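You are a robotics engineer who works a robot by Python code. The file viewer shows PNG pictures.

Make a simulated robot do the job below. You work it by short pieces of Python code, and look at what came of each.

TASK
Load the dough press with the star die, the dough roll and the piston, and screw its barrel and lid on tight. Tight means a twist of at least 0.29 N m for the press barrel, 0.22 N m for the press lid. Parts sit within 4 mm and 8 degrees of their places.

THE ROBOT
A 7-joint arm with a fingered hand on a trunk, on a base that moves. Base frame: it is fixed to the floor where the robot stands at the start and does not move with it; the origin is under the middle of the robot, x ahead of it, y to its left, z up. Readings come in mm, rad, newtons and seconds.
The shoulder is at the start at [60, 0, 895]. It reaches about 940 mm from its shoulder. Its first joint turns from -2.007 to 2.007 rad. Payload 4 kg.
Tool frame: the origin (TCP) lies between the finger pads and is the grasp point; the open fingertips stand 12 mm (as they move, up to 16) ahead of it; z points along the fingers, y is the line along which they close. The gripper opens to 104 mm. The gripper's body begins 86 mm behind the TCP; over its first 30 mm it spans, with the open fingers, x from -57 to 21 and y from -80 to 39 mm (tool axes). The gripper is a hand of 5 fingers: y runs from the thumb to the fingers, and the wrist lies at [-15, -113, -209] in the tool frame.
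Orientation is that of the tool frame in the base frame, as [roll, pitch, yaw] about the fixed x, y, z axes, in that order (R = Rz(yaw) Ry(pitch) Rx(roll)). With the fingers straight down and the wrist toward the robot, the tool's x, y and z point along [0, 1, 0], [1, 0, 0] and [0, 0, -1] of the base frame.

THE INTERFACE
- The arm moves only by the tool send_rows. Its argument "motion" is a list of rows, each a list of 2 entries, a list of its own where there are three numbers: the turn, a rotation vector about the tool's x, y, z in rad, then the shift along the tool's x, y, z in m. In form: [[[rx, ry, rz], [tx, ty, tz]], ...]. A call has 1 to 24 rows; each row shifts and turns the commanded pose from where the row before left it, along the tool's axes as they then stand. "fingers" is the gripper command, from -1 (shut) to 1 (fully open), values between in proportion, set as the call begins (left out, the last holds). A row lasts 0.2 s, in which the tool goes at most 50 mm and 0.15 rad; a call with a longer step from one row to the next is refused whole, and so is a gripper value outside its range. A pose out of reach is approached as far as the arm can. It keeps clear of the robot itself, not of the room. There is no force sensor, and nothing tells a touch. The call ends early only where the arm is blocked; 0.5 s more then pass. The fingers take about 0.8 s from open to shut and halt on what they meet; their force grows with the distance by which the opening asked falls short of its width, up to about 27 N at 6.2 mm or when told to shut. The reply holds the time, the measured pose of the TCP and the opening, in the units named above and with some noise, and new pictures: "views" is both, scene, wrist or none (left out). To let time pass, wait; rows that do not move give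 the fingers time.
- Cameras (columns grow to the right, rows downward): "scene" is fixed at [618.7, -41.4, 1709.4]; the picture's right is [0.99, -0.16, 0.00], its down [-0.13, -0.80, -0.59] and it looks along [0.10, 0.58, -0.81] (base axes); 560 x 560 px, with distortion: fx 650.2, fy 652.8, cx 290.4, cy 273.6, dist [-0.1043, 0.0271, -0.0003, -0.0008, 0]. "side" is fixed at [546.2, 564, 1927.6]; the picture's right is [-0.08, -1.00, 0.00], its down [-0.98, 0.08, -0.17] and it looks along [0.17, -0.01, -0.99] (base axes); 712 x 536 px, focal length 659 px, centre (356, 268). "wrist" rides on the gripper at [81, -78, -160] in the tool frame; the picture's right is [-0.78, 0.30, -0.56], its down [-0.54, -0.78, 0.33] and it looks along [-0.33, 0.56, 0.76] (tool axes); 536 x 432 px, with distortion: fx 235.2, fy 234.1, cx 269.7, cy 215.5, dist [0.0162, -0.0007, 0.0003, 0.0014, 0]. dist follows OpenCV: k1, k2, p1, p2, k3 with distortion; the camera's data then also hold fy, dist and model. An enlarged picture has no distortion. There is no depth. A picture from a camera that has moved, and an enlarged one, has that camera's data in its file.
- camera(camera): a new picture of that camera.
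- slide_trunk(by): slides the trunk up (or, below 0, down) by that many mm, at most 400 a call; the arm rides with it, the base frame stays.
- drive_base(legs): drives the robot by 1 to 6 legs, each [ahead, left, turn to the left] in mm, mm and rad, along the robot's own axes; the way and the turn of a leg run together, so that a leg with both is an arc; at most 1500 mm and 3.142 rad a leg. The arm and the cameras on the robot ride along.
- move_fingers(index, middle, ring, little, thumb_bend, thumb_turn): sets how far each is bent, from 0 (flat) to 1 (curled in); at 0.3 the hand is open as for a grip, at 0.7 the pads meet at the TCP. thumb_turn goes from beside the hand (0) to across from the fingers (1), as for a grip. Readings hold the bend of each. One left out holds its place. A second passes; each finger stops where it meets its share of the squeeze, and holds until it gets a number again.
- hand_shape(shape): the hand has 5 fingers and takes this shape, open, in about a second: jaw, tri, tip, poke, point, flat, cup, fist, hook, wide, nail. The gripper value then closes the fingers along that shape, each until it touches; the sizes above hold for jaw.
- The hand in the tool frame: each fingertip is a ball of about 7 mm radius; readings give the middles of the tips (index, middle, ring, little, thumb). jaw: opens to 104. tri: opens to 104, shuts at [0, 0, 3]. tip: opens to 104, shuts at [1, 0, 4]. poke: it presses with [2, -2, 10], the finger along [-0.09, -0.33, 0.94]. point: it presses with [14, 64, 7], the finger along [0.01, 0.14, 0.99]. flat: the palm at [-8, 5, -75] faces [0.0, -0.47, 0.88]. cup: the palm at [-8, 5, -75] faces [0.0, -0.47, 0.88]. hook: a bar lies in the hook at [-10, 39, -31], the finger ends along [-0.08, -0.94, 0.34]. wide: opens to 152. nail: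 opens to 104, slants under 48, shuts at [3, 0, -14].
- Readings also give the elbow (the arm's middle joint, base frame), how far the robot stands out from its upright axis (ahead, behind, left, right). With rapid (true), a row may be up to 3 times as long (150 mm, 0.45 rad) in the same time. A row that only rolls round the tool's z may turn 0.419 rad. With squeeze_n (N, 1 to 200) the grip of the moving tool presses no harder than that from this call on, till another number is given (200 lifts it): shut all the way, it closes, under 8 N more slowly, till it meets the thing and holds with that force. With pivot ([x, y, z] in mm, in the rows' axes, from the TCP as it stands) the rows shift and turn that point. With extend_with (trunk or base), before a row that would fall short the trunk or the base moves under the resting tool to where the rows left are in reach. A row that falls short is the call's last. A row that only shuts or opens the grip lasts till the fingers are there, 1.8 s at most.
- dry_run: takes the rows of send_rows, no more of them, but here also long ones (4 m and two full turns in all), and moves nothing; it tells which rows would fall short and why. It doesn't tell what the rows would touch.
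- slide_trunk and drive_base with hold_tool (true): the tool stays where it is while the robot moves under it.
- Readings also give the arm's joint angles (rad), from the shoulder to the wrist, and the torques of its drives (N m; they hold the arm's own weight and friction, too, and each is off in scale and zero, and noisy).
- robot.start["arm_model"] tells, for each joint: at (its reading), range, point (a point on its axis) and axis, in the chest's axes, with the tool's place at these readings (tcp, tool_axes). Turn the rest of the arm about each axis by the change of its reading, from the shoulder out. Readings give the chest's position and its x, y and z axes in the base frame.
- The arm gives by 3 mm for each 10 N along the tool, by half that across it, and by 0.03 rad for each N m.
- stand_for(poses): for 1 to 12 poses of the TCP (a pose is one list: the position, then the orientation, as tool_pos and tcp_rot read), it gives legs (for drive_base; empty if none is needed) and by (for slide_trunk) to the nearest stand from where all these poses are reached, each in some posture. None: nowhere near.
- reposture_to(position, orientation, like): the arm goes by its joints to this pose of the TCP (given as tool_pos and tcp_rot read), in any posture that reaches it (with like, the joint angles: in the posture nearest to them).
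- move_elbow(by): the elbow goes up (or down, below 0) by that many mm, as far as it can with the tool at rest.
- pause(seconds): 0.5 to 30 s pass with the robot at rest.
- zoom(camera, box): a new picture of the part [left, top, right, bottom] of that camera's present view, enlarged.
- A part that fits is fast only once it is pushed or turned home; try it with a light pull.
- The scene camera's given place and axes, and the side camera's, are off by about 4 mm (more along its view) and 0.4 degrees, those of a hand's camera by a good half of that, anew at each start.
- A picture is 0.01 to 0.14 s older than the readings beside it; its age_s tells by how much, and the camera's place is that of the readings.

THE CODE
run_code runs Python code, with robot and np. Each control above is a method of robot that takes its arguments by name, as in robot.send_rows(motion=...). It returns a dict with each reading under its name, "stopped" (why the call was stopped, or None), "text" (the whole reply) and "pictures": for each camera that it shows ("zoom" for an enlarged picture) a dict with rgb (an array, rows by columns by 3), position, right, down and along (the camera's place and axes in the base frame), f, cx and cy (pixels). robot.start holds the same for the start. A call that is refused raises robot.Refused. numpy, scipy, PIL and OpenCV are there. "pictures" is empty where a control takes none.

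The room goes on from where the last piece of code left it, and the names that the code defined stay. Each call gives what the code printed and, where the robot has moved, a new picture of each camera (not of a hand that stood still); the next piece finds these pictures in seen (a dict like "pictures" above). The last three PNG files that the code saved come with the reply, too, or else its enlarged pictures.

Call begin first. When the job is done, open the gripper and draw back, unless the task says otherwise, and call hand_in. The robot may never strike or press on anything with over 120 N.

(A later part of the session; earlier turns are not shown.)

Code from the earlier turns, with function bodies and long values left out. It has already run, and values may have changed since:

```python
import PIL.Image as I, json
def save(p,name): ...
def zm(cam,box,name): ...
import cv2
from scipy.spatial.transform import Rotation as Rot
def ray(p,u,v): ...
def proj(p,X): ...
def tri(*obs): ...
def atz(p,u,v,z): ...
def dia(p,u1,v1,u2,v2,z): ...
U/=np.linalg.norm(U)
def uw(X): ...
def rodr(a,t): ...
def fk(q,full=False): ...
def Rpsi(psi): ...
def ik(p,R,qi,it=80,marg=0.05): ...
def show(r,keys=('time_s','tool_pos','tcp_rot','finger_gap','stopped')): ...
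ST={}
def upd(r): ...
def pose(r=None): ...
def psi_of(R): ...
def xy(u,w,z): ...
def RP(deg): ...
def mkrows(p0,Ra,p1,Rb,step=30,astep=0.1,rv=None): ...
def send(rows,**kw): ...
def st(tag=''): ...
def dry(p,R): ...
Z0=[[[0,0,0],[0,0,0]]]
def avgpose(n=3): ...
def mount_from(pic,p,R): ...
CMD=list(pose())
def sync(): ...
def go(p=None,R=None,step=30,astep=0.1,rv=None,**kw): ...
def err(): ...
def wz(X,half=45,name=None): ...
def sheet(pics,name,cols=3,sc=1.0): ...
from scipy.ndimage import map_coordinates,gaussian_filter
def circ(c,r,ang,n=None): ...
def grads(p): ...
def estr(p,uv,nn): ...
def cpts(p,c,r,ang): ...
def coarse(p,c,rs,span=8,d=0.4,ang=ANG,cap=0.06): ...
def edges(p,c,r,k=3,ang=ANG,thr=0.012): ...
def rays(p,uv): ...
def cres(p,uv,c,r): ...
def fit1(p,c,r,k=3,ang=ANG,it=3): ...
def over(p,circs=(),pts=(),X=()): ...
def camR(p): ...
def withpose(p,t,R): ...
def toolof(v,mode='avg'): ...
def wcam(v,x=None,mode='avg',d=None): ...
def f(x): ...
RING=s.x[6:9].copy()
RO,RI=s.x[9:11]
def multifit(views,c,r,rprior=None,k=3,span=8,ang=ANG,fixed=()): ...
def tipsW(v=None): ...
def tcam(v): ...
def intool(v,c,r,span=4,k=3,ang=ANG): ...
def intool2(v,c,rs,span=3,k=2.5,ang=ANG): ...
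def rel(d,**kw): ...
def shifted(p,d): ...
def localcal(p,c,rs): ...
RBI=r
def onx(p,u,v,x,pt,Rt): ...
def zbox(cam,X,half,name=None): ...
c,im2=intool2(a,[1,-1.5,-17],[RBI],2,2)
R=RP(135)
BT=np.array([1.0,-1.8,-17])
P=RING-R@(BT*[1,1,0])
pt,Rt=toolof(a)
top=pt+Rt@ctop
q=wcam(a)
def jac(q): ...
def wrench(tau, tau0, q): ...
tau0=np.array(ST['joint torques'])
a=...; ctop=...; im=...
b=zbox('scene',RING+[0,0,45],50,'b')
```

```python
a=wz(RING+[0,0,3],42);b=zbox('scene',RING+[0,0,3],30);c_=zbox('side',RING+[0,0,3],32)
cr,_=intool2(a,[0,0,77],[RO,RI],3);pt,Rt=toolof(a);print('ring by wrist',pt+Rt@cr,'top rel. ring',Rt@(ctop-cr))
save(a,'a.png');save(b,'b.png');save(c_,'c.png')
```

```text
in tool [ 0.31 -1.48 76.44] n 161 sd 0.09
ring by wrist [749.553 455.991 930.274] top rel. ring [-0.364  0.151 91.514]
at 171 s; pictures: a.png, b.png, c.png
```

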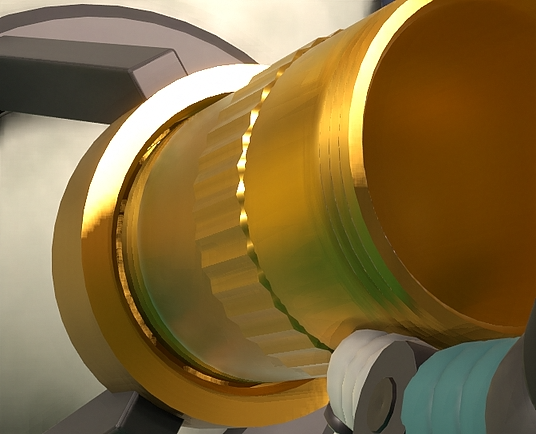

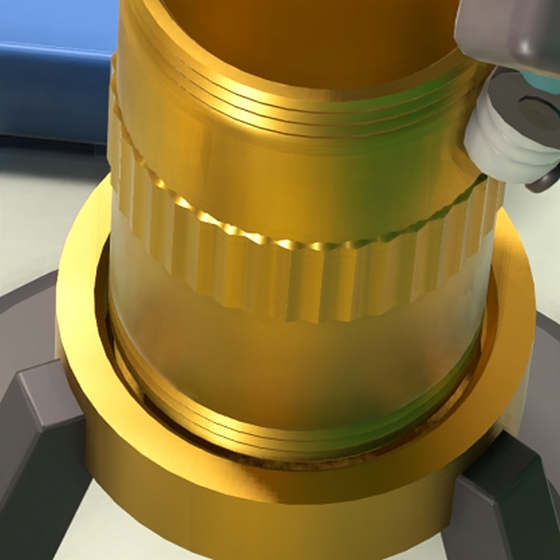

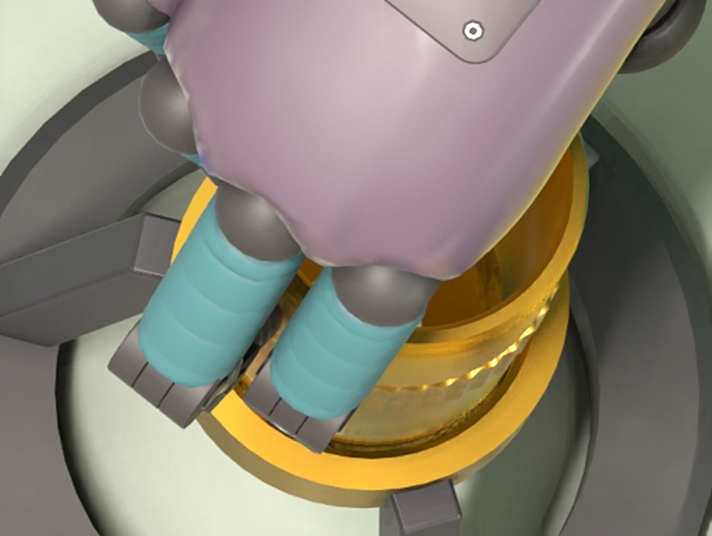

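```python
I.fromarray(over(b,circs=[(RING,RO),(RING-[0,0,2],28.7)])).save('c.png')
def twist(deg,dz=0,piv=(0,0),astep=0.1,**kw):
    p0,Ra=CMD;pv=np.array([piv[0],piv[1],0.]);c=p0+Ra@pv
    n=int(np.ceil(abs(np.radians(deg))/astep));rows=[];p,R=p0,Ra
    for i in range(1,n+1):
        R1=Rot.from_rotvec([0,0,-np.radians(deg)*i/n]).as_matrix()@Ra;p1=c-R1@pv-[0,0,dz*i/n]
        rows+=mkrows(p,R,p1,R1,50,0.45);p,R=p1,R1
    r=send(rows,**kw)
    if r['stopped'] or 'short' in r['text']: print('!!',r['text']);sync()
    else: CMD[:]=[p,R]
    return r
def rep(): print('psi %.1f'%psi_of(pose()[1]),'cmdz %.1f'%CMD[0][2],'z',pose()[0][2],'err',*err(),'tau',ST['joint torques'],'gap',ST['finger_gap'],'elb',uw(ST['elbow']))
ims=[]
for i in range(2):
    twist(30,0,(0.2,-1.0),squeeze_n=20);rep()
    a=wz(RING+[0,0,45],70);ctop,im=intool2(a,ctop,[RBI],1.5,2);cr,_=intool2(a,cr,[RO,RI],3);print('top rel ring',(pose()[1]@(ctop-cr)).round(2));ims.append(a)
sheet(ims,'a.png',2);b=zbox('scene',RING+[0,0,3],60,'b')
```

```text
psi 105.3 cmdz 1002.8 z 1005.5 err [-1.5  1.7  2.7] [-0.17  0.07  0.27] tau [1.02, -18.29, 1.59, -5.5, 0.22, -0.45, -0.04] gap 47.9 elb [ 460.1  424.3 1467.1]
in tool [  0.29  -1.89 -17.2 ] n 87 sd 0.08
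in tool [-0.55 -1.16 75.77] n 128 sd 0.09
top rel ring [-0.5  -0.65 92.98]
psi 75.2 cmdz 1002.8 z 1005.6 err [-1.2 -0.3  2.8] [0.01 0.17 0.24] tau [0.37, -16.67, 1.84, -4.8, 0.32, -0.47, -0.02] gap 47.5 elb [ 435.3  408.2 1492.3]
in tool [  1.21  -1.86 -17.36] n 84 sd 0.09
in tool [ 0.19 -1.12 75.45] n 140 sd 0.11
top rel ring [-0.89 -0.48 92.81]
at 174 s; pictures: scene, wrist, side, c.png, a.png, b.png
```

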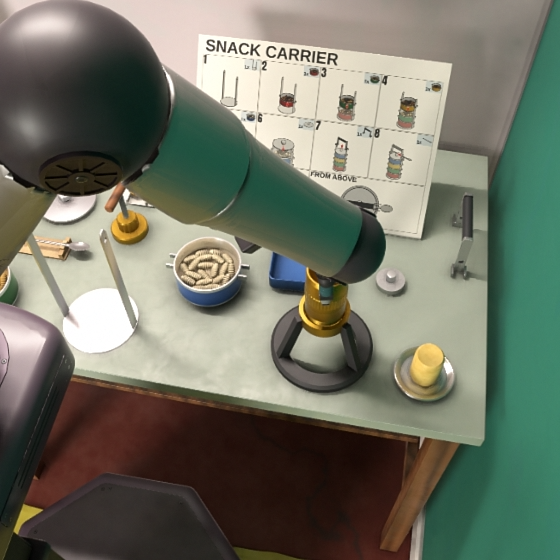

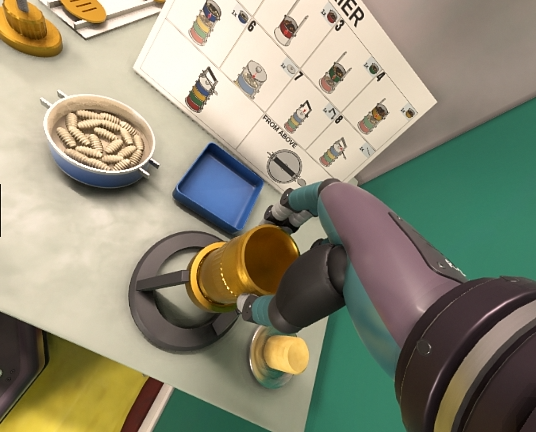

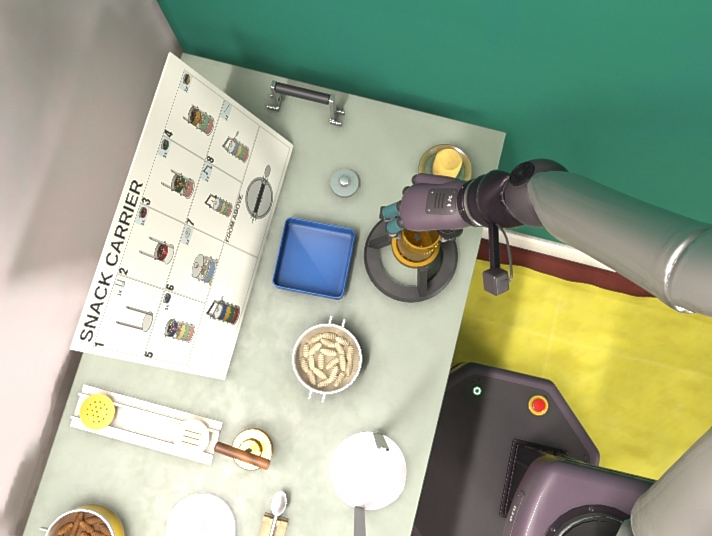

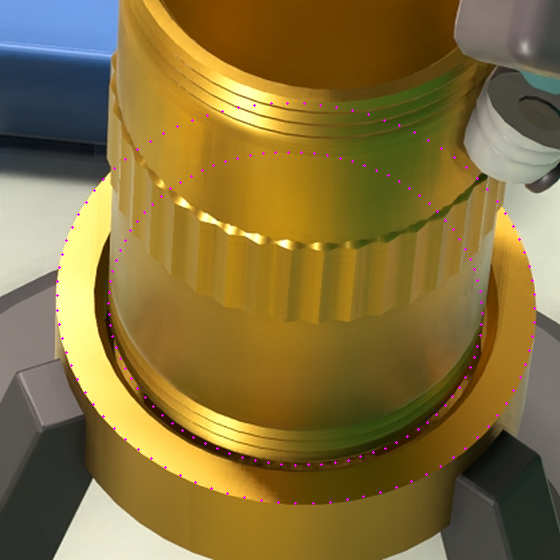

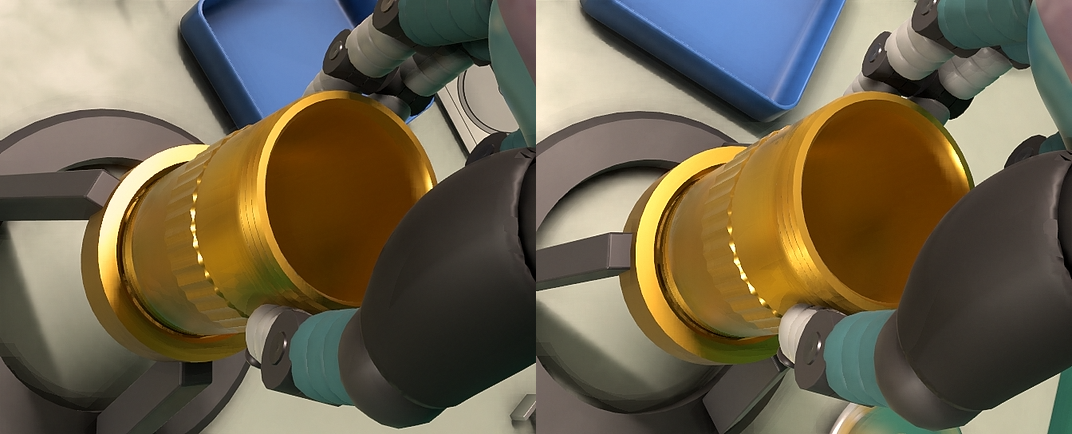

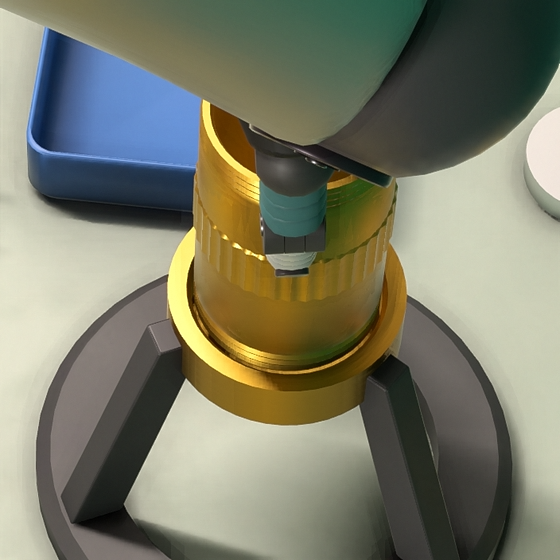

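```python
SB=[];ims=[]
def snap():
    b=zbox('scene',RING+[0,0,30],48);SB.append(b);return b
ims.append(snap())
for i in range(3):
    twist(30,0.3,(0.4,-1.4));rep()
    a=wz(RING+[0,0,45],70);ctop,im=intool2(a,ctop,[RBI],1.5,2);cr,_=intool2(a,cr,[RO,RI],3);print('top rel ring',(pose()[1]@(ctop-cr)).round(2));ims.append(snap())
sheet(ims,'a.png',2,0.9)
```

```text
psi 45.0 cmdz 1002.5 z 1005.5 err [-2.1 -0.   3. ] [ 0.06  0.11 -0.01] tau [0.61, -13.82, 2.62, -3.39, 0.3, -0.29, 0.0] gap 47.4 elb [ 438.   370.3 1488.9]
in tool [  0.47  -1.79 -17.31] n 80 sd 0.09
in tool [-0.4  -1.04 75.17] n 136 sd 0.08
top rel ring [-0.98 -0.   92.48]
psi 14.9 cmdz 1002.2 z 1004.6 err [-0.6  0.3  2.4] [-0.16  0.17 -0.09] tau [-0.39, -14.81, 2.95, -4.31, 0.16, -0.67, -0.01] gap 47.6 elb [ 453.2  371.6 1478. ]
in tool [  0.78  -2.05 -17.31] n 74 sd 0.09
in tool [ 0.28 -1.24 74.62] n 144 sd 0.10
top rel ring [-0.65  0.54 91.93]
psi -14.8 cmdz 1001.9 z 1004.3 err [-0.5  0.5  2.4] [0.02 0.09 0.17] tau [-0.87, -14.14, 4.16, -3.69, 0.1, -0.42, 0.0] gap 47.6 elb [ 458.7  411.2 1465.9]
in tool [  0.76  -2.1  -17.43] n 72 sd 0.09
in tool [ 0.   -1.28 74.76] n 143 sd 0.09
top rel ring [-0.46  0.9  92.19]
at 180 s; pictures: scene, wrist, side, a.png
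```

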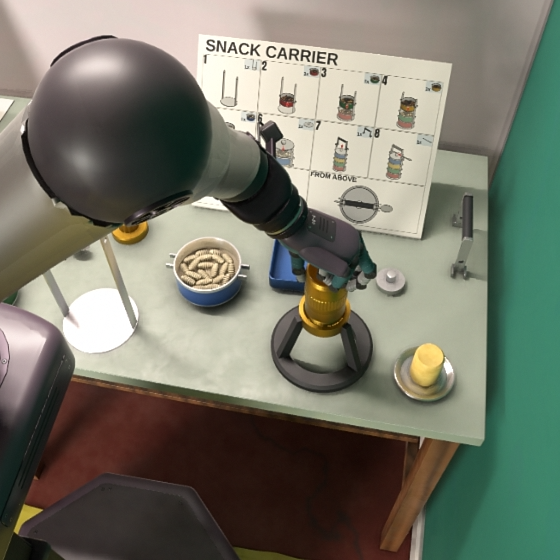

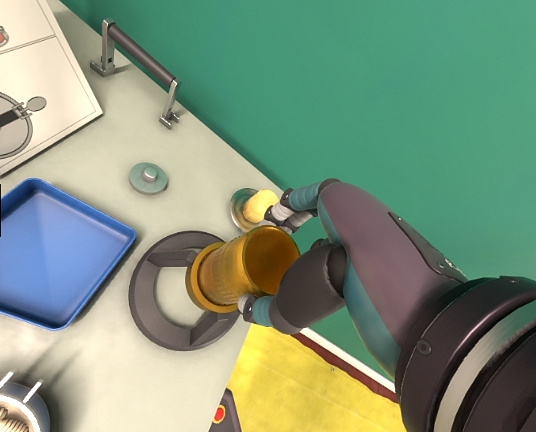

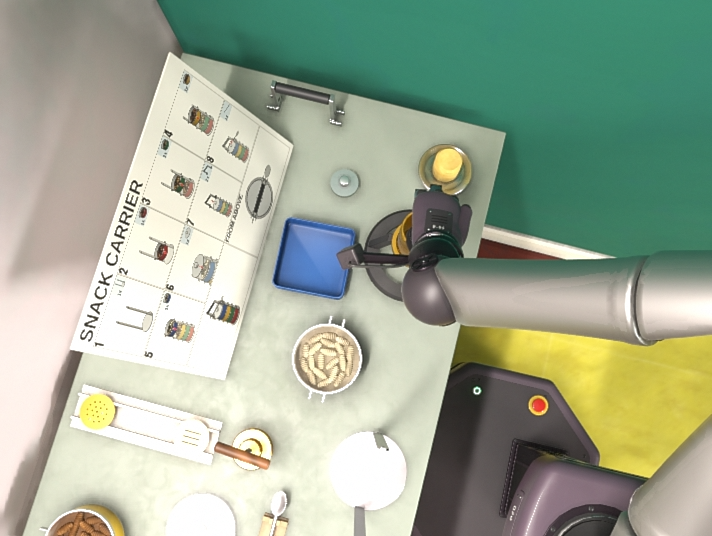

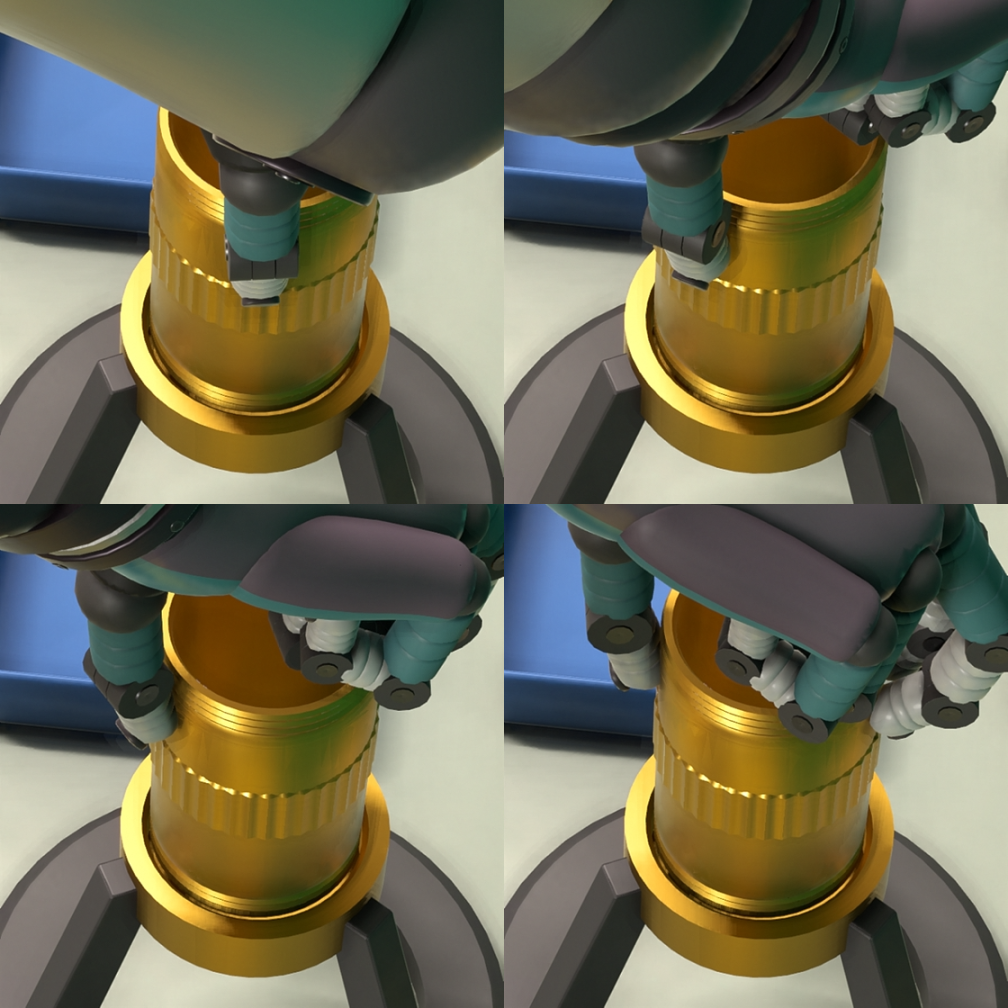

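```python
def unwrap(p,c,r,zs,a0=225,a1=285,n=120):
    an=np.radians(np.linspace(a0,a1,n));g=np.asarray(p['rgb'],float).mean(2)
    X=np.array([circ([c[0],c[1],z],r,an) for z in zs]).reshape(-1,3);uv=proj(p,X)
    return map_coordinates(g,[uv[:,1],uv[:,0]],order=1).reshape(len(zs),n)
def knurl(p,c=None):
    c=RING if c is None else c
    zs=np.arange(950,1000,0.1);u=unwrap(p,c,29.3,zs,265,300)
    e=gaussian_filter((u-gaussian_filter(u,(0,6)))**2,(3,0)).mean(1);d=np.gradient(np.log(e+2))
    return zs[d[20:-20].argmax()+20].round(1),zs[d[20:-20].argmin()+20].round(1)
print([knurl(p) for p in SB])
def standang(p):
    # yaw of the stand from its legs, against the first picture
    def prof(p):
        an=np.radians(np.arange(170,350,0.1));g=np.asarray(p['rgb'],float).mean(2);o=[]
        for r_,z in ((41,921),(46,905)):
            uv=proj(p,circ([RING[0],RING[1],z],r_,an));o.append(np.gradient(gaussian_filter(map_coordinates(g,[uv[:,1],uv[:,0]],order=1,mode='nearest'),4)))
        return np.array(o)
    a_,b_=prof(SB[0]),prof(p);sh=np.arange(-300,301)
    return sh[np.argmax([(np.roll(a_,s_,1)*b_).sum() for s_ in sh])]*0.1
ims=[]
for i in range(4):
    twist(30,0.3,(0.4,-1.4));rep();b=snap();ims.append(b);print('   knurl',knurl(b),'stand',standang(b),np.round(ST['joint angles'],2))
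    if abs(standang(b))>1.5:break
sheet(ims,'a.png',2,0.9)
```

```text
[(np.float64(967.9), np.float64(993.8)), (np.float64(986.5), np.float64(989.5)), (np.float64(967.4), np.float64(989.1)), (np.float64(986.1), np.float64(989.0))]
psi -44.9 cmdz 1001.6 z 1004.5 err [0.3 0.  2.9] [-0.11  0.06  0.15] tau [-1.61, -15.74, 5.01, -4.69, -0.19, -0.3, 0.02] gap 47.3 elb [ 466.7  454.7 1451.8]
   knurl (np.float64(985.9), np.float64(988.4)) stand 0.0 [ 1.37  0.92  0.87  1.91  1.57 -1.24 -0.74]
psi -74.9 cmdz 1001.3 z 1003.8 err [0.4 0.4 2.5] [-0.15  0.2   0.07] tau [-0.9, -17.3, 4.39, -4.9, 0.01, -0.62, 0.13] gap 47.7 elb [ 476.4  481.8 1427.3]
   knurl (np.float64(969.3), np.float64(997.7)) stand 0.0 [ 1.29  1.    0.85  1.69  1.86 -1.47 -0.48]
psi -105.1 cmdz 1001.0 z 1004.0 err [-1.7  0.   3. ] [-0.1   0.2  -0.13] tau [0.29, -18.67, 4.75, -4.89, 0.23, -0.99, 0.12] gap 47.5 elb [ 491.3  496.9 1405.9]
   knurl (np.float64(966.4), np.float64(993.5)) stand 0.0 [ 1.26  1.08  0.83  1.48  2.11 -1.63 -0.19]
psi -135.0 cmdz 1000.7 z 1003.7 err [-1.4 -0.   3. ] [-0.02  0.02  0.02] tau [-0.98, -21.09, 5.9, -4.78, 0.52, -0.36, 0.05] gap 47.4 elb [ 498.5  490.6 1385.9]
   knurl (np.float64(966.1), np.float64(988.0)) stand 0.0 [ 1.28  1.14  0.81  1.31  2.36 -1.69  0.12]
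at 187 s; pictures: scene, wrist, side, a.png
```

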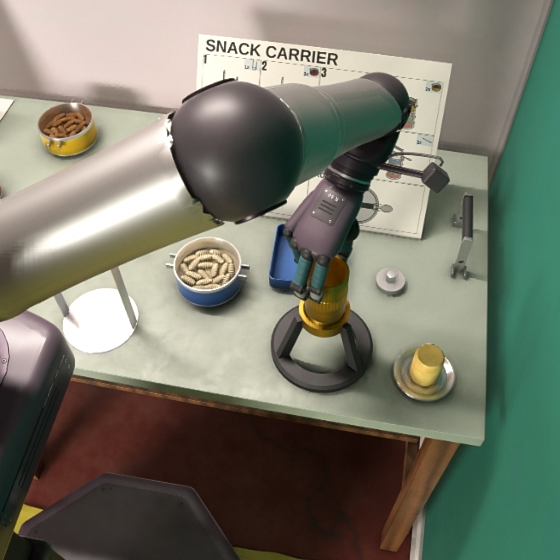

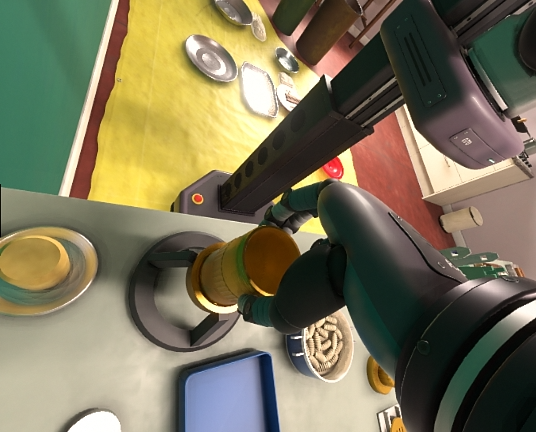

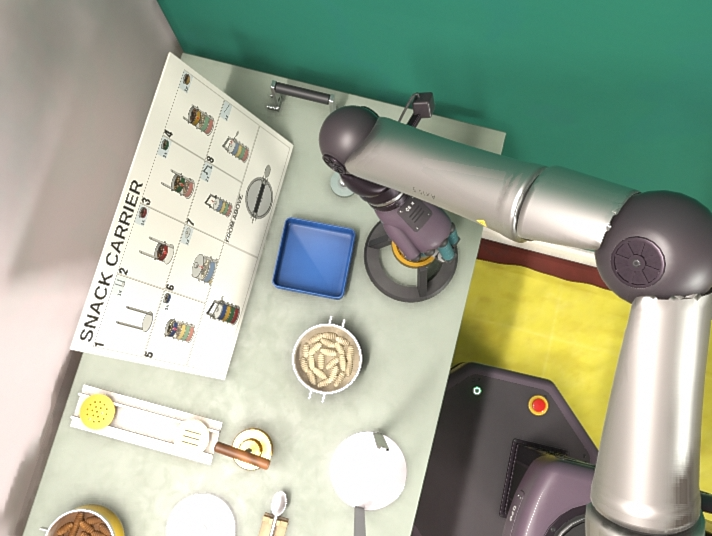

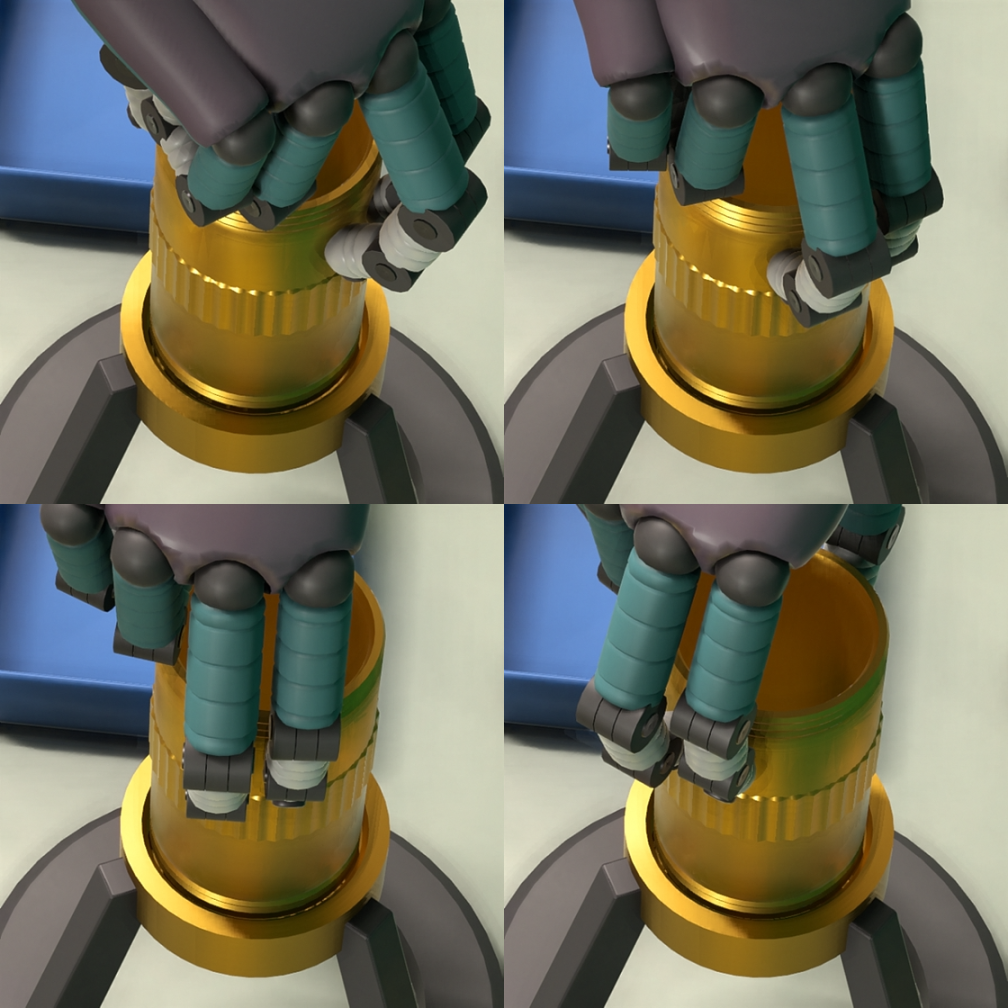

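```python
def regrip(back,op=0.45,sq=20,piv=(0.4,-1.4),lift=2.5,press=2.5):
    rel([0,0,-lift],step=2);send(Z0*3,fingers=op)
    twist(-back,0,piv,astep=0.14)
    send(Z0*5,fingers=-1,squeeze_n=sq);rel([0,0,press],step=2)
def screw(total,stepd=30,pitch=3.0,piv=(0.4,-1.4),tmax=0.22):
    done=0;ims=[]
    while done<total-1e-6:
        twist(stepd,pitch*stepd/360,piv);done+=stepd;b=snap();ims.append(b);sa=standang(b)
        print('psi %.0f'%psi_of(pose()[1]),'z',pose()[0][2],'err',*err(),'tau',ST['joint torques'],'gap',ST['finger_gap'],'kn',*knurl(b),'stand %.1f'%sa,'tipx',[t[0] for t in np.array(ST['fingertips'])[[0,1,4]].tolist()])
        if abs(sa-SA0)>1.5 or abs(ST['joint torques'][6])>tmax:print('halt');break
    return ims
SA0=0
regrip(270);rep();a=wz(RING+[0,0,45],70);ctop,im=intool2(a,ctop,[RBI],1.5,2);cr,_=intool2(a,cr,[RO,RI],3)
ims=screw(270)
sheet(ims[:1]+ims[-1:],'a.png',2,0.9)
```

```text
psi 134.9 cmdz 1000.7 z 1003.4 err [-0.1  0.1  2.7] [ 0.14 -0.11 -0.1 ] tau [-1.28, -19.28, 4.09, -6.6, 0.79, -0.37, -0.11] gap 47.8 elb [ 479.9  446.1 1438.1]
in tool [  0.28  -1.44 -17.7 ] n 80 sd 0.11
in tool [-0.13 -0.77 73.56] n 127 sd 0.12
psi 105 z 1003.1 err [-0.6  0.1  2.6] [-0.24  0.11  0.05] tau [-0.33, -18.82, 3.44, -5.68, 0.86, -0.35, -0.05] gap 47.3 kn 966.0 976.9 stand 0.0 tipx [8.8, -9.3, -0.1]
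psi 75 z 1003.6 err [-0.8  0.5  3.4] [0.08 0.22 0.18] tau [0.12, -16.84, 3.67, -5.28, 0.67, -0.24, 0.03] gap 46.3 kn 979.9 991.3 stand 0.0 tipx [9.6, -8.1, -0.1]
psi 45 z 1003.4 err [-1.4  1.5  3.4] [ 0.26  0.31 -0.01] tau [-0.67, -14.55, 4.81, -4.92, 0.34, -0.21, 0.1] gap 46.0 kn 965.4 987.2 stand 0.0 tipx [7.4, -8.8, 1.2]
psi 15 z 1003.1 err [-1.4  2.2  3.4] [ 0.17  0.01 -0.15] tau [0.12, -15.54, 3.64, -4.74, -0.01, -0.65, -0.01] gap 46.1 kn 965.1 986.9 stand 0.0 tipx [7.4, -9.0, -0.4]
psi -15 z 1001.2 err [0.1 1.7 1.7] [-0.08 -0.07  0.  ] tau [-0.75, -15.46, 5.67, -4.24, 0.03, -0.55, 0.04] gap 45.6 kn 983.8 986.7 stand 0.0 tipx [7.4, -9.0, -0.4]
psi -45 z 1001.4 err [-0.6  2.7  2.2] [-0.02 -0.27  0.03] tau [-1.55, -16.84, 6.02, -4.98, -0.25, -0.43, 0.1] gap 45.8 kn 983.5 986.1 stand 0.0 tipx [7.4, -9.0, -0.4]
psi -75 z 1002.3 err [-0.3  1.1  3.3] [-0.36 -0.1   0.24] tau [-1.91, -17.88, 6.05, -4.6, 0.3, -0.46, 0.03] gap 45.1 kn 967.2 995.2 stand 0.0 tipx [8.4, -9.0, -0.6]
psi -105 z 1002.2 err [0.6 0.7 3.5] [-0.41 -0.07 -0.07] tau [-0.94, -20.73, 6.04, -5.67, 0.0, -0.5, 0.11] gap 45.2 kn 976.9 984.5 stand 0.0 tipx [9.0, -9.0, -0.6]
psi -135 z 1001.7 err [-0.7  1.   3.2] [-0.19  0.19 -0.21] tau [-0.9, -21.61, 6.63, -5.97, 0.35, -0.32, 0.03] gap 45.0 kn 982.8 985.7 stand 0.0 tipx [9.0, -8.0, 0.6]
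at 215 s; pictures: scene, wrist, side, a.png
```

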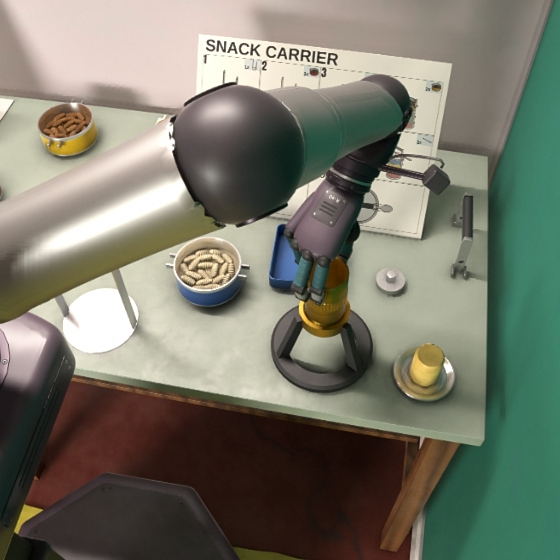

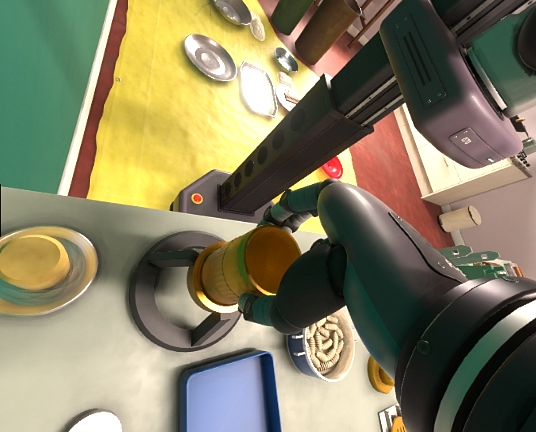

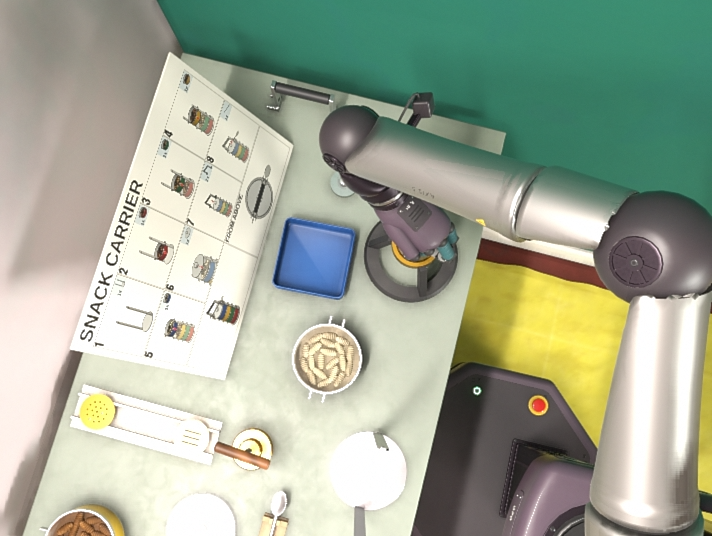

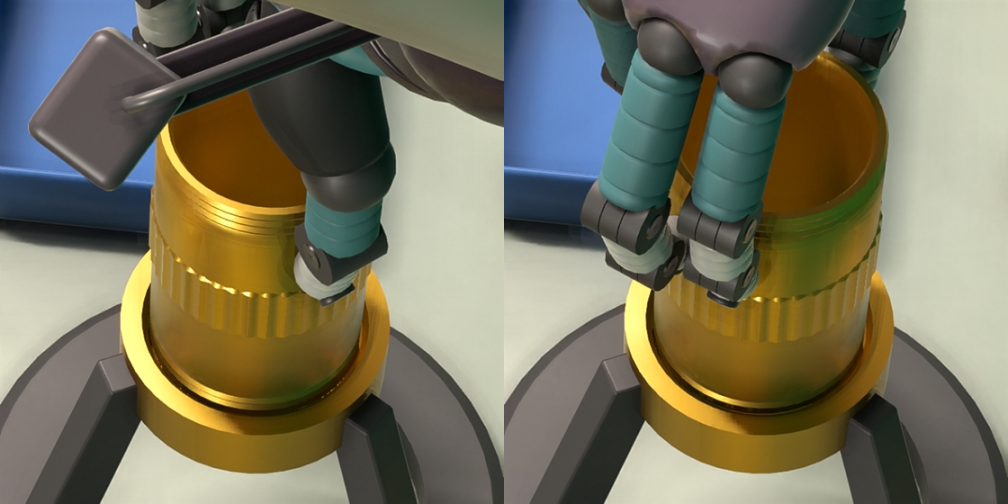

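```python
print(ST['fingertips'],ST['bend'])
regrip(270);rep();a=wz(RING+[0,0,45],70);ctop,im=intool2(a,ctop,[RBI],1.5,2);cr,_=intool2(a,cr,[RO,RI],3)
ims=screw(270)
sheet(ims[:1]+ims[-1:],'a.png',2,0.9)
```

```text
[[9.0, 30.0, 4.9], [-8.0, 31.4, 3.9], [-25.1, -3.8, -65.2], [-37.2, -6.3, -70.6], [0.6, -34.0, 3.1]] [0.52, 0.52, 1.0, 1.0, 0.55, 1.0]
psi 135.0 cmdz 998.5 z 1004.1 err [0.4 0.5 5.6] [ 0.1  -0.15 -0.05] tau [-1.92, -18.91, 4.82, -6.07, 1.15, -0.28, -0.04] gap 48.0 elb [ 478.3  444.2 1436.6]
in tool [ -0.21  -0.66 -14.7 ] n 84 sd 0.10
in tool [-0.19 -0.81 73.33] n 140 sd 0.12
psi 105 z 1004.0 err [-0.   0.7  5.8] [-0.19  0.13  0.1 ] tau [-0.69, -18.94, 4.63, -5.84, 1.11, -0.38, -0.01] gap 47.4 kn 975.0 976.8 stand 0.0 tipx [9.0, -9.3, 0.3]
psi 75 z 1002.1 err [-1.2  0.5  4.1] [-0.13  0.09  0.07] tau [-0.37, -17.38, 3.84, -6.05, 0.81, -0.49, -0.02] gap 47.8 kn 963.5 991.1 stand 0.0 tipx [9.0, -9.3, -1.8]
psi 45 z 1001.9 err [-1.5  1.2  4.2] [-0.06  0.15 -0.07] tau [-0.22, -15.47, 4.89, -5.34, 0.29, -0.3, 0.07] gap 47.2 kn 963.1 985.0 stand 0.0 tipx [9.0, -9.3, -1.8]
psi 15 z 1002.0 err [-1.2  2.2  4.5] [0.23 0.04 0.08] tau [-0.51, -15.11, 4.74, -5.21, -0.15, -0.6, 0.04] gap 46.6 kn 962.9 984.7 stand 0.0 tipx [9.0, -9.3, 0.3]
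psi -15 z 1001.9 err [-1.1  2.6  4.7] [-0.01 -0.03  0.  ] tau [-1.15, -15.69, 5.1, -5.05, -0.42, -0.56, 0.14] gap 46.5 kn 981.6 984.4 stand 0.0 tipx [9.0, -9.3, 0.2]
psi -45 z 1001.3 err [-0.1  2.   4.3] [ 0.23 -0.02 -0.25] tau [-0.29, -17.73, 3.64, -5.31, -0.36, -1.05, 0.06] gap 46.0 kn 981.3 984.3 stand 0.0 tipx [9.0, -9.3, -1.1]
psi -75 z 1001.8 err [0.  1.7 5.1] [ 0.13 -0.14 -0.05] tau [-0.16, -19.64, 4.52, -5.12, -0.44, -1.26, 0.16] gap 46.0 kn 966.2 997.9 stand 0.0 tipx [9.0, -9.3, -1.1]
psi -105 z 1002.0 err [-0.2  1.2  5.5] [-0.09  0.02 -0.18] tau [-1.21, -20.88, 5.38, -5.76, -0.24, -0.54, 0.11] gap 46.0 kn 961.9 983.4 stand 0.0 tipx [8.7, -9.3, -0.1]
psi -135 z 1002.0 err [0.1 1.1 5.8] [-0.19  0.1   0.14] tau [-0.82, -23.41, 6.85, -6.72, 0.2, -0.75, 0.07] gap 46.0 kn 961.6 983.5 stand 0.0 tipx [8.5, -9.3, -0.1]
at 243 s; pictures: scene, wrist, side, a.png
```

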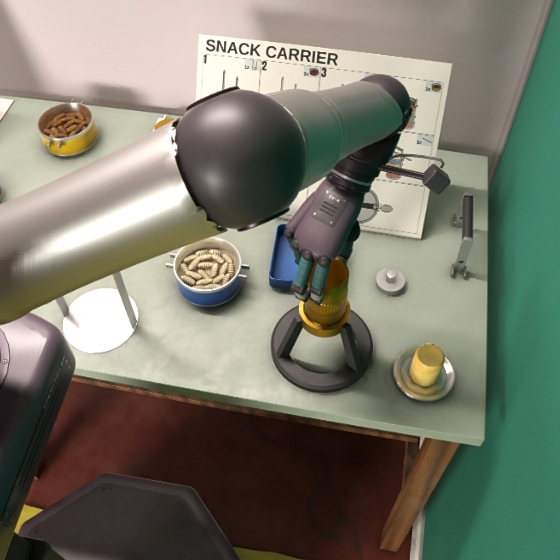

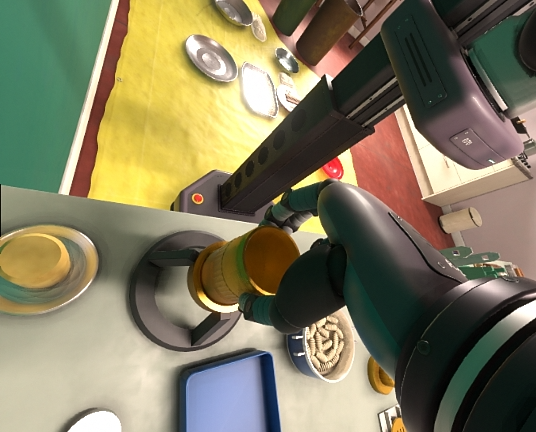

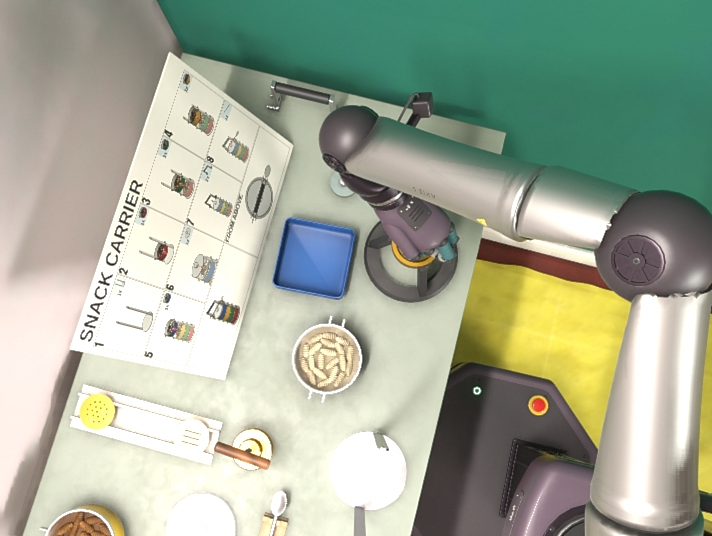

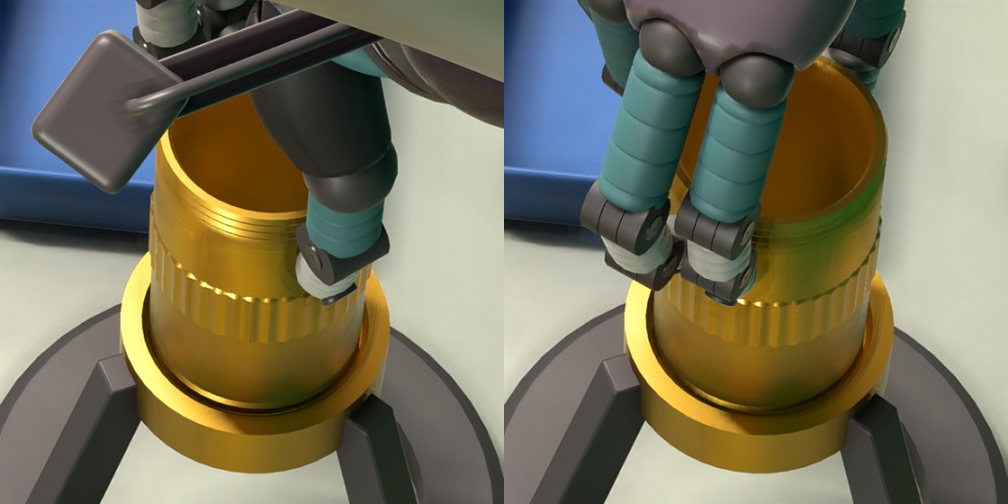

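```python
def fixz(): CMD[0][2]=pose()[0][2]
send(Z0*3,fingers=0.45);rep()
P=RING-CMD[1]@np.array([0.3,-1.2,0]);P[2]=995
CMD[0]=pose()[0];go(P,step=3);rep()
twist(-270,0,(0.3,-1.2),astep=0.14);rep()
a=wz(RING+[0,0,45],70);ctop,im=intool2(a,[0.3,-1.2,-19],[RBI],2.5,2);cr,_=intool2(a,[0.3,-1.2,65],[RO,RI],3)
send(Z0*5,fingers=-1,squeeze_n=200);rep()
rel([0,0,4],step=2);rep()
for i in range(3): send(Z0*2);rep()
print(ST['fingertips'])
```

```text
psi -135.1 cmdz 996.2 z 1002.5 err [0.7 0.8 6.3] [-0.31  0.23 -0.15] tau [-1.07, -21.81, 6.04, -5.18, 0.36, -0.9, 0.03] gap 75.5 elb [ 502.9  492.2 1376.1]
psi -135.1 cmdz 995.0 z 994.2 err [-0.2  0.6 -0.8] [-0.31  0.23 -0.15] tau [-1.19, -22.03, 5.92, -4.88, 0.36, -0.82, 0.04] gap 75.5 elb [ 501.4  488.6 1377.2]
psi 134.8 cmdz 995.0 z 993.0 err [-0.8  0.7 -2. ] [ 0.02  0.02 -0.16] tau [-1.08, -20.44, 4.47, -5.73, 0.83, 0.27, -0.03] gap 75.5 elb [ 488.7  443.4 1429. ]
in tool [  0.58  -2.12 -22.13] n 79 sd 0.12
in tool [-0.01 -1.69 64.24] n 131 sd 0.11
psi 134.8 cmdz 995.0 z 992.8 err [-0.6  0.2 -2.2] [-0.23 -0.15 -0.16] tau [-1.18, -21.14, 5.95, -5.34, 1.37, 0.31, 0.01] gap 44.3 elb [ 488.7  443.4 1429. ]
psi 134.8 cmdz 991.0 z 993.2 err [-1.2  0.9  2.2] [-0.23 -0.15 -0.16] tau [-1.28, -17.32, 4.27, -5.11, 0.83, -0.14, -0.07] gap 44.3 elb [ 486.8  439.9 1428.3]
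psi 134.8 cmdz 991.0 z 993.1 err [-1.2  0.9  2.1] [-0.23 -0.15 -0.16] tau [-1.85, -18.15, 3.97, -4.52, 0.82, -0.14, -0.12] gap 44.3 elb [ 486.8  439.9 1428.3]
psi 134.8 cmdz 991.0 z 993.1 err [-1.2  0.9  2.1] [-0.23 -0.15 -0.16] tau [-1.52, -17.75, 4.21, -4.54, 0.85, -0.12, -0.12] gap 44.3 elb [ 486.8  439.9 1428.3]
psi 134.8 cmdz 991.0 z 993.2 err [-1.2  0.9  2.2] [-0.23 -0.15 -0.16] tau [-1.75, -18.08, 4.39, -4.41, 0.82, -0.14, -0.09] gap 44.3 elb [ 486.8  439.9 1428.3]
[[9.3, 30.4, 4.3], [-9.4, 29.8, 4.1], [-25.4, -5.3, -65.2], [-36.1, -5.9, -70.0], [0.1, -35.5, 3.1]]
at 258 s; pictures: scene, wrist, side, 365_zoom.png
```

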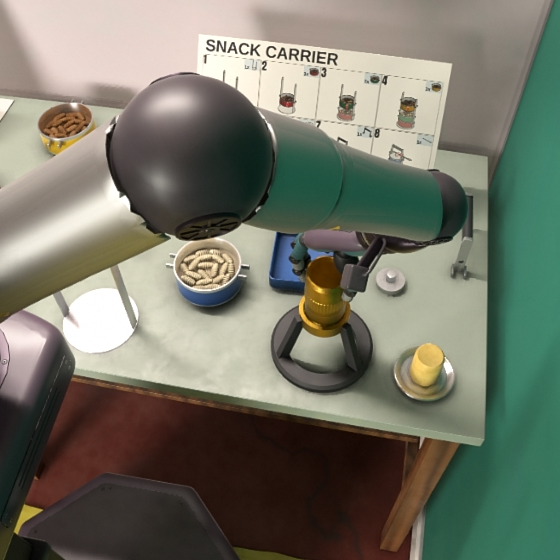

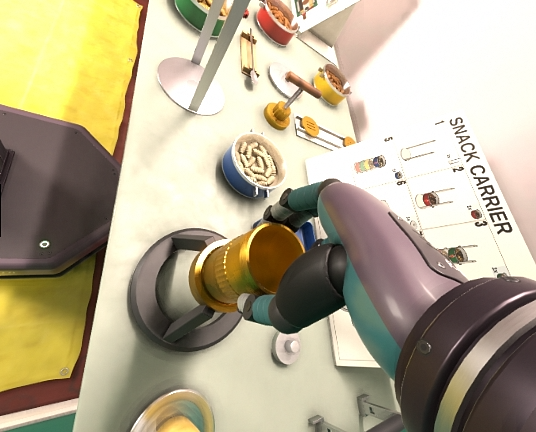

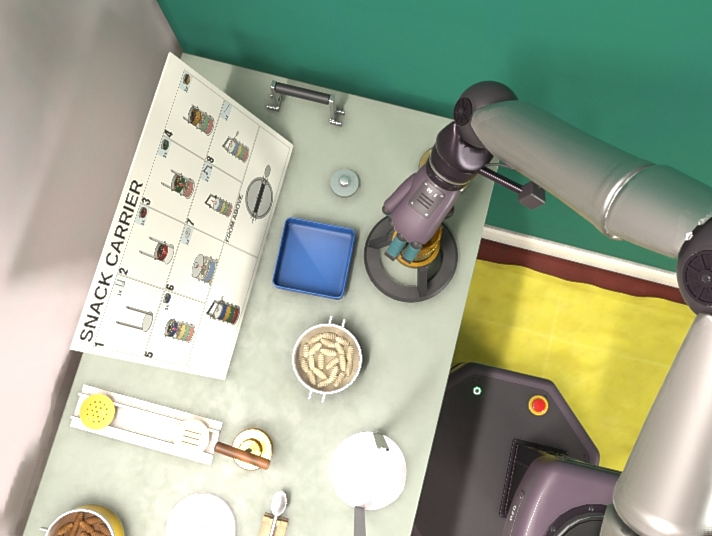

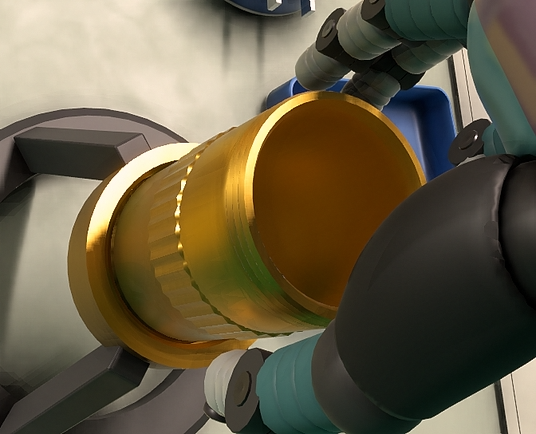

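```python
ims=screw(270,15,pitch=7.0,piv=(0.3,-1.4),tmax=0.25)
sheet(ims[:1]+ims[-1:],'a.png',2,0.9)
```

```text
psi 120 z 992.9 err [-1.2  0.9  2.2] [-0.01  0.19 -0.17] tau [-1.95, -18.09, 4.13, -4.73, 1.07, -0.66, -0.1] gap 44.4 kn 974.2 997.9 stand 0.0 tipx [10.2, -9.4, 0.1]
psi 105 z 992.7 err [-1.7  0.9  2.3] [-0.05  0.05 -0.01] tau [-1.25, -16.32, 4.31, -3.76, 0.78, -0.22, -0.05] gap 44.3 kn 965.6 997.2 stand 0.0 tipx [10.2, -9.4, -1.0]
psi 90 z 992.6 err [-2.1  1.3  2.5] [-0.21 -0.11 -0.03] tau [-0.94, -15.5, 4.03, -3.75, 0.54, -0.19, 0.09] gap 43.9 kn 968.8 972.4 stand 0.0 tipx [9.0, -9.4, 0.0]
psi 75 z 992.2 err [-2.1  1.3  2.4] [-0.23 -0.06  0.01] tau [-1.09, -13.82, 3.17, -2.94, 0.38, -0.2, 0.0] gap 43.9 kn 970.1 982.2 stand 0.0 tipx [9.0, -9.4, 0.0]
psi 60 z 992.3 err [0.  1.8 2.8] [-0.16  0.02 -0.06] tau [-0.74, -14.31, 3.7, -4.07, 0.41, -0.32, -0.01] gap 44.0 kn 980.0 982.8 stand 0.0 tipx [9.0, -9.4, 0.0]
psi 45 z 991.8 err [0.1 1.7 2.5] [-0.22 -0.27 -0.07] tau [-0.87, -11.57, 3.64, -2.56, 0.29, -0.1, 0.04] gap 44.0 kn 979.8 982.7 stand 0.0 tipx [7.6, -9.4, 1.0]
psi 30 z 993.1 err [-0.2  1.   4.1] [-0.05 -0.26  0.09] tau [-1.42, -12.49, 4.29, -3.96, 0.17, -0.38, 0.03] gap 43.1 kn 960.7 982.6 stand 0.0 tipx [7.6, -9.4, 1.0]
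psi 15 z 992.9 err [-0.5  1.4  4.2] [ 0.16  0.08 -0.09] tau [-1.33, -12.69, 3.63, -2.78, 0.41, -0.15, 0.04] gap 43.1 kn 979.6 982.4 stand 0.0 tipx [7.6, -9.4, -0.2]
psi 0 z 992.8 err [-0.3  1.2  4.4] [ 0.23 -0.09  0.07] tau [-1.22, -11.55, 2.77, -2.38, 0.7, -0.21, -0.01] gap 43.0 kn 979.5 982.4 stand 0.0 tipx [7.6, -9.4, -0.2]
psi -15 z 990.8 err [0.4 1.2 2.7] [-0.11 -0.18 -0.29] tau [-1.39, -11.84, 3.02, -2.49, 0.35, 0.02, 0.02] gap 43.0 kn 979.3 982.2 stand 0.0 tipx [7.6, -9.4, -1.4]
psi -30 z 990.7 err [0.7 1.2 2.9] [-0.12 -0.43  0.16] tau [-1.73, -12.13, 3.97, -3.31, 0.42, 0.12, 0.01] gap 43.0 kn 979.2 982.1 stand 0.0 tipx [7.6, -9.4, -1.4]
psi -45 z 991.3 err [-0.3  1.7  3.8] [-0.06 -0.15  0.09] tau [-1.91, -13.38, 5.08, -3.27, 0.52, 0.22, 0.06] gap 43.0 kn 972.7 993.8 stand 0.0 tipx [7.6, -9.4, 0.3]
psi -60 z 991.2 err [-0.4  1.5  4. ] [-0.11  0.    0.02] tau [-1.41, -14.08, 4.19, -3.68, 0.56, 0.08, -0.03] gap 43.0 kn 965.0 993.4 stand 0.0 tipx [7.6, -9.4, 1.2]
psi -75 z 990.2 err [ 0.2 -0.3  3.3] [-0.22  0.24 -0.05] tau [-2.28, -14.45, 5.71, -3.6, 0.54, 0.47, -0.01] gap 43.1 kn 955.4 988.0 stand 0.0 tipx [8.9, -9.4, 1.2]
psi -90 z 989.9 err [ 0.6 -0.3  3.3] [-0.32  0.   -0.11] tau [-1.44, -14.49, 4.03, -3.63, 0.66, 0.41, -0.03] gap 42.9 kn 973.3 969.4 stand 0.0 tipx [9.8, -8.3, -1.2]
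psi -105 z 991.7 err [ 0.1 -0.   5.4] [-0.34 -0.26  0.16] tau [-2.38, -15.41, 5.68, -3.76, 0.76, 0.65, -0.09] gap 43.0 kn 959.7 983.8 stand 0.0 tipx [9.8, -8.3, -0.6]
psi -120 z 991.1 err [-0.3  0.8  5.1] [-0.36  0.01 -0.08] tau [-1.31, -16.8, 4.34, -4.34, 0.14, 0.19, 0.05] gap 43.0 kn 959.5 985.7 stand 0.0 tipx [9.8, -8.0, 2.2]
psi -135 z 991.3 err [-0.4  1.   5.5] [-0.35 -0.06  0.14] tau [-0.94, -16.56, 4.32, -4.0, 0.34, 0.53, -0.03] gap 43.0 kn 959.3 981.3 stand 0.0 tipx [9.8, -8.0, 2.1]
at 277 s; pictures: scene, wrist, side, a.png
```

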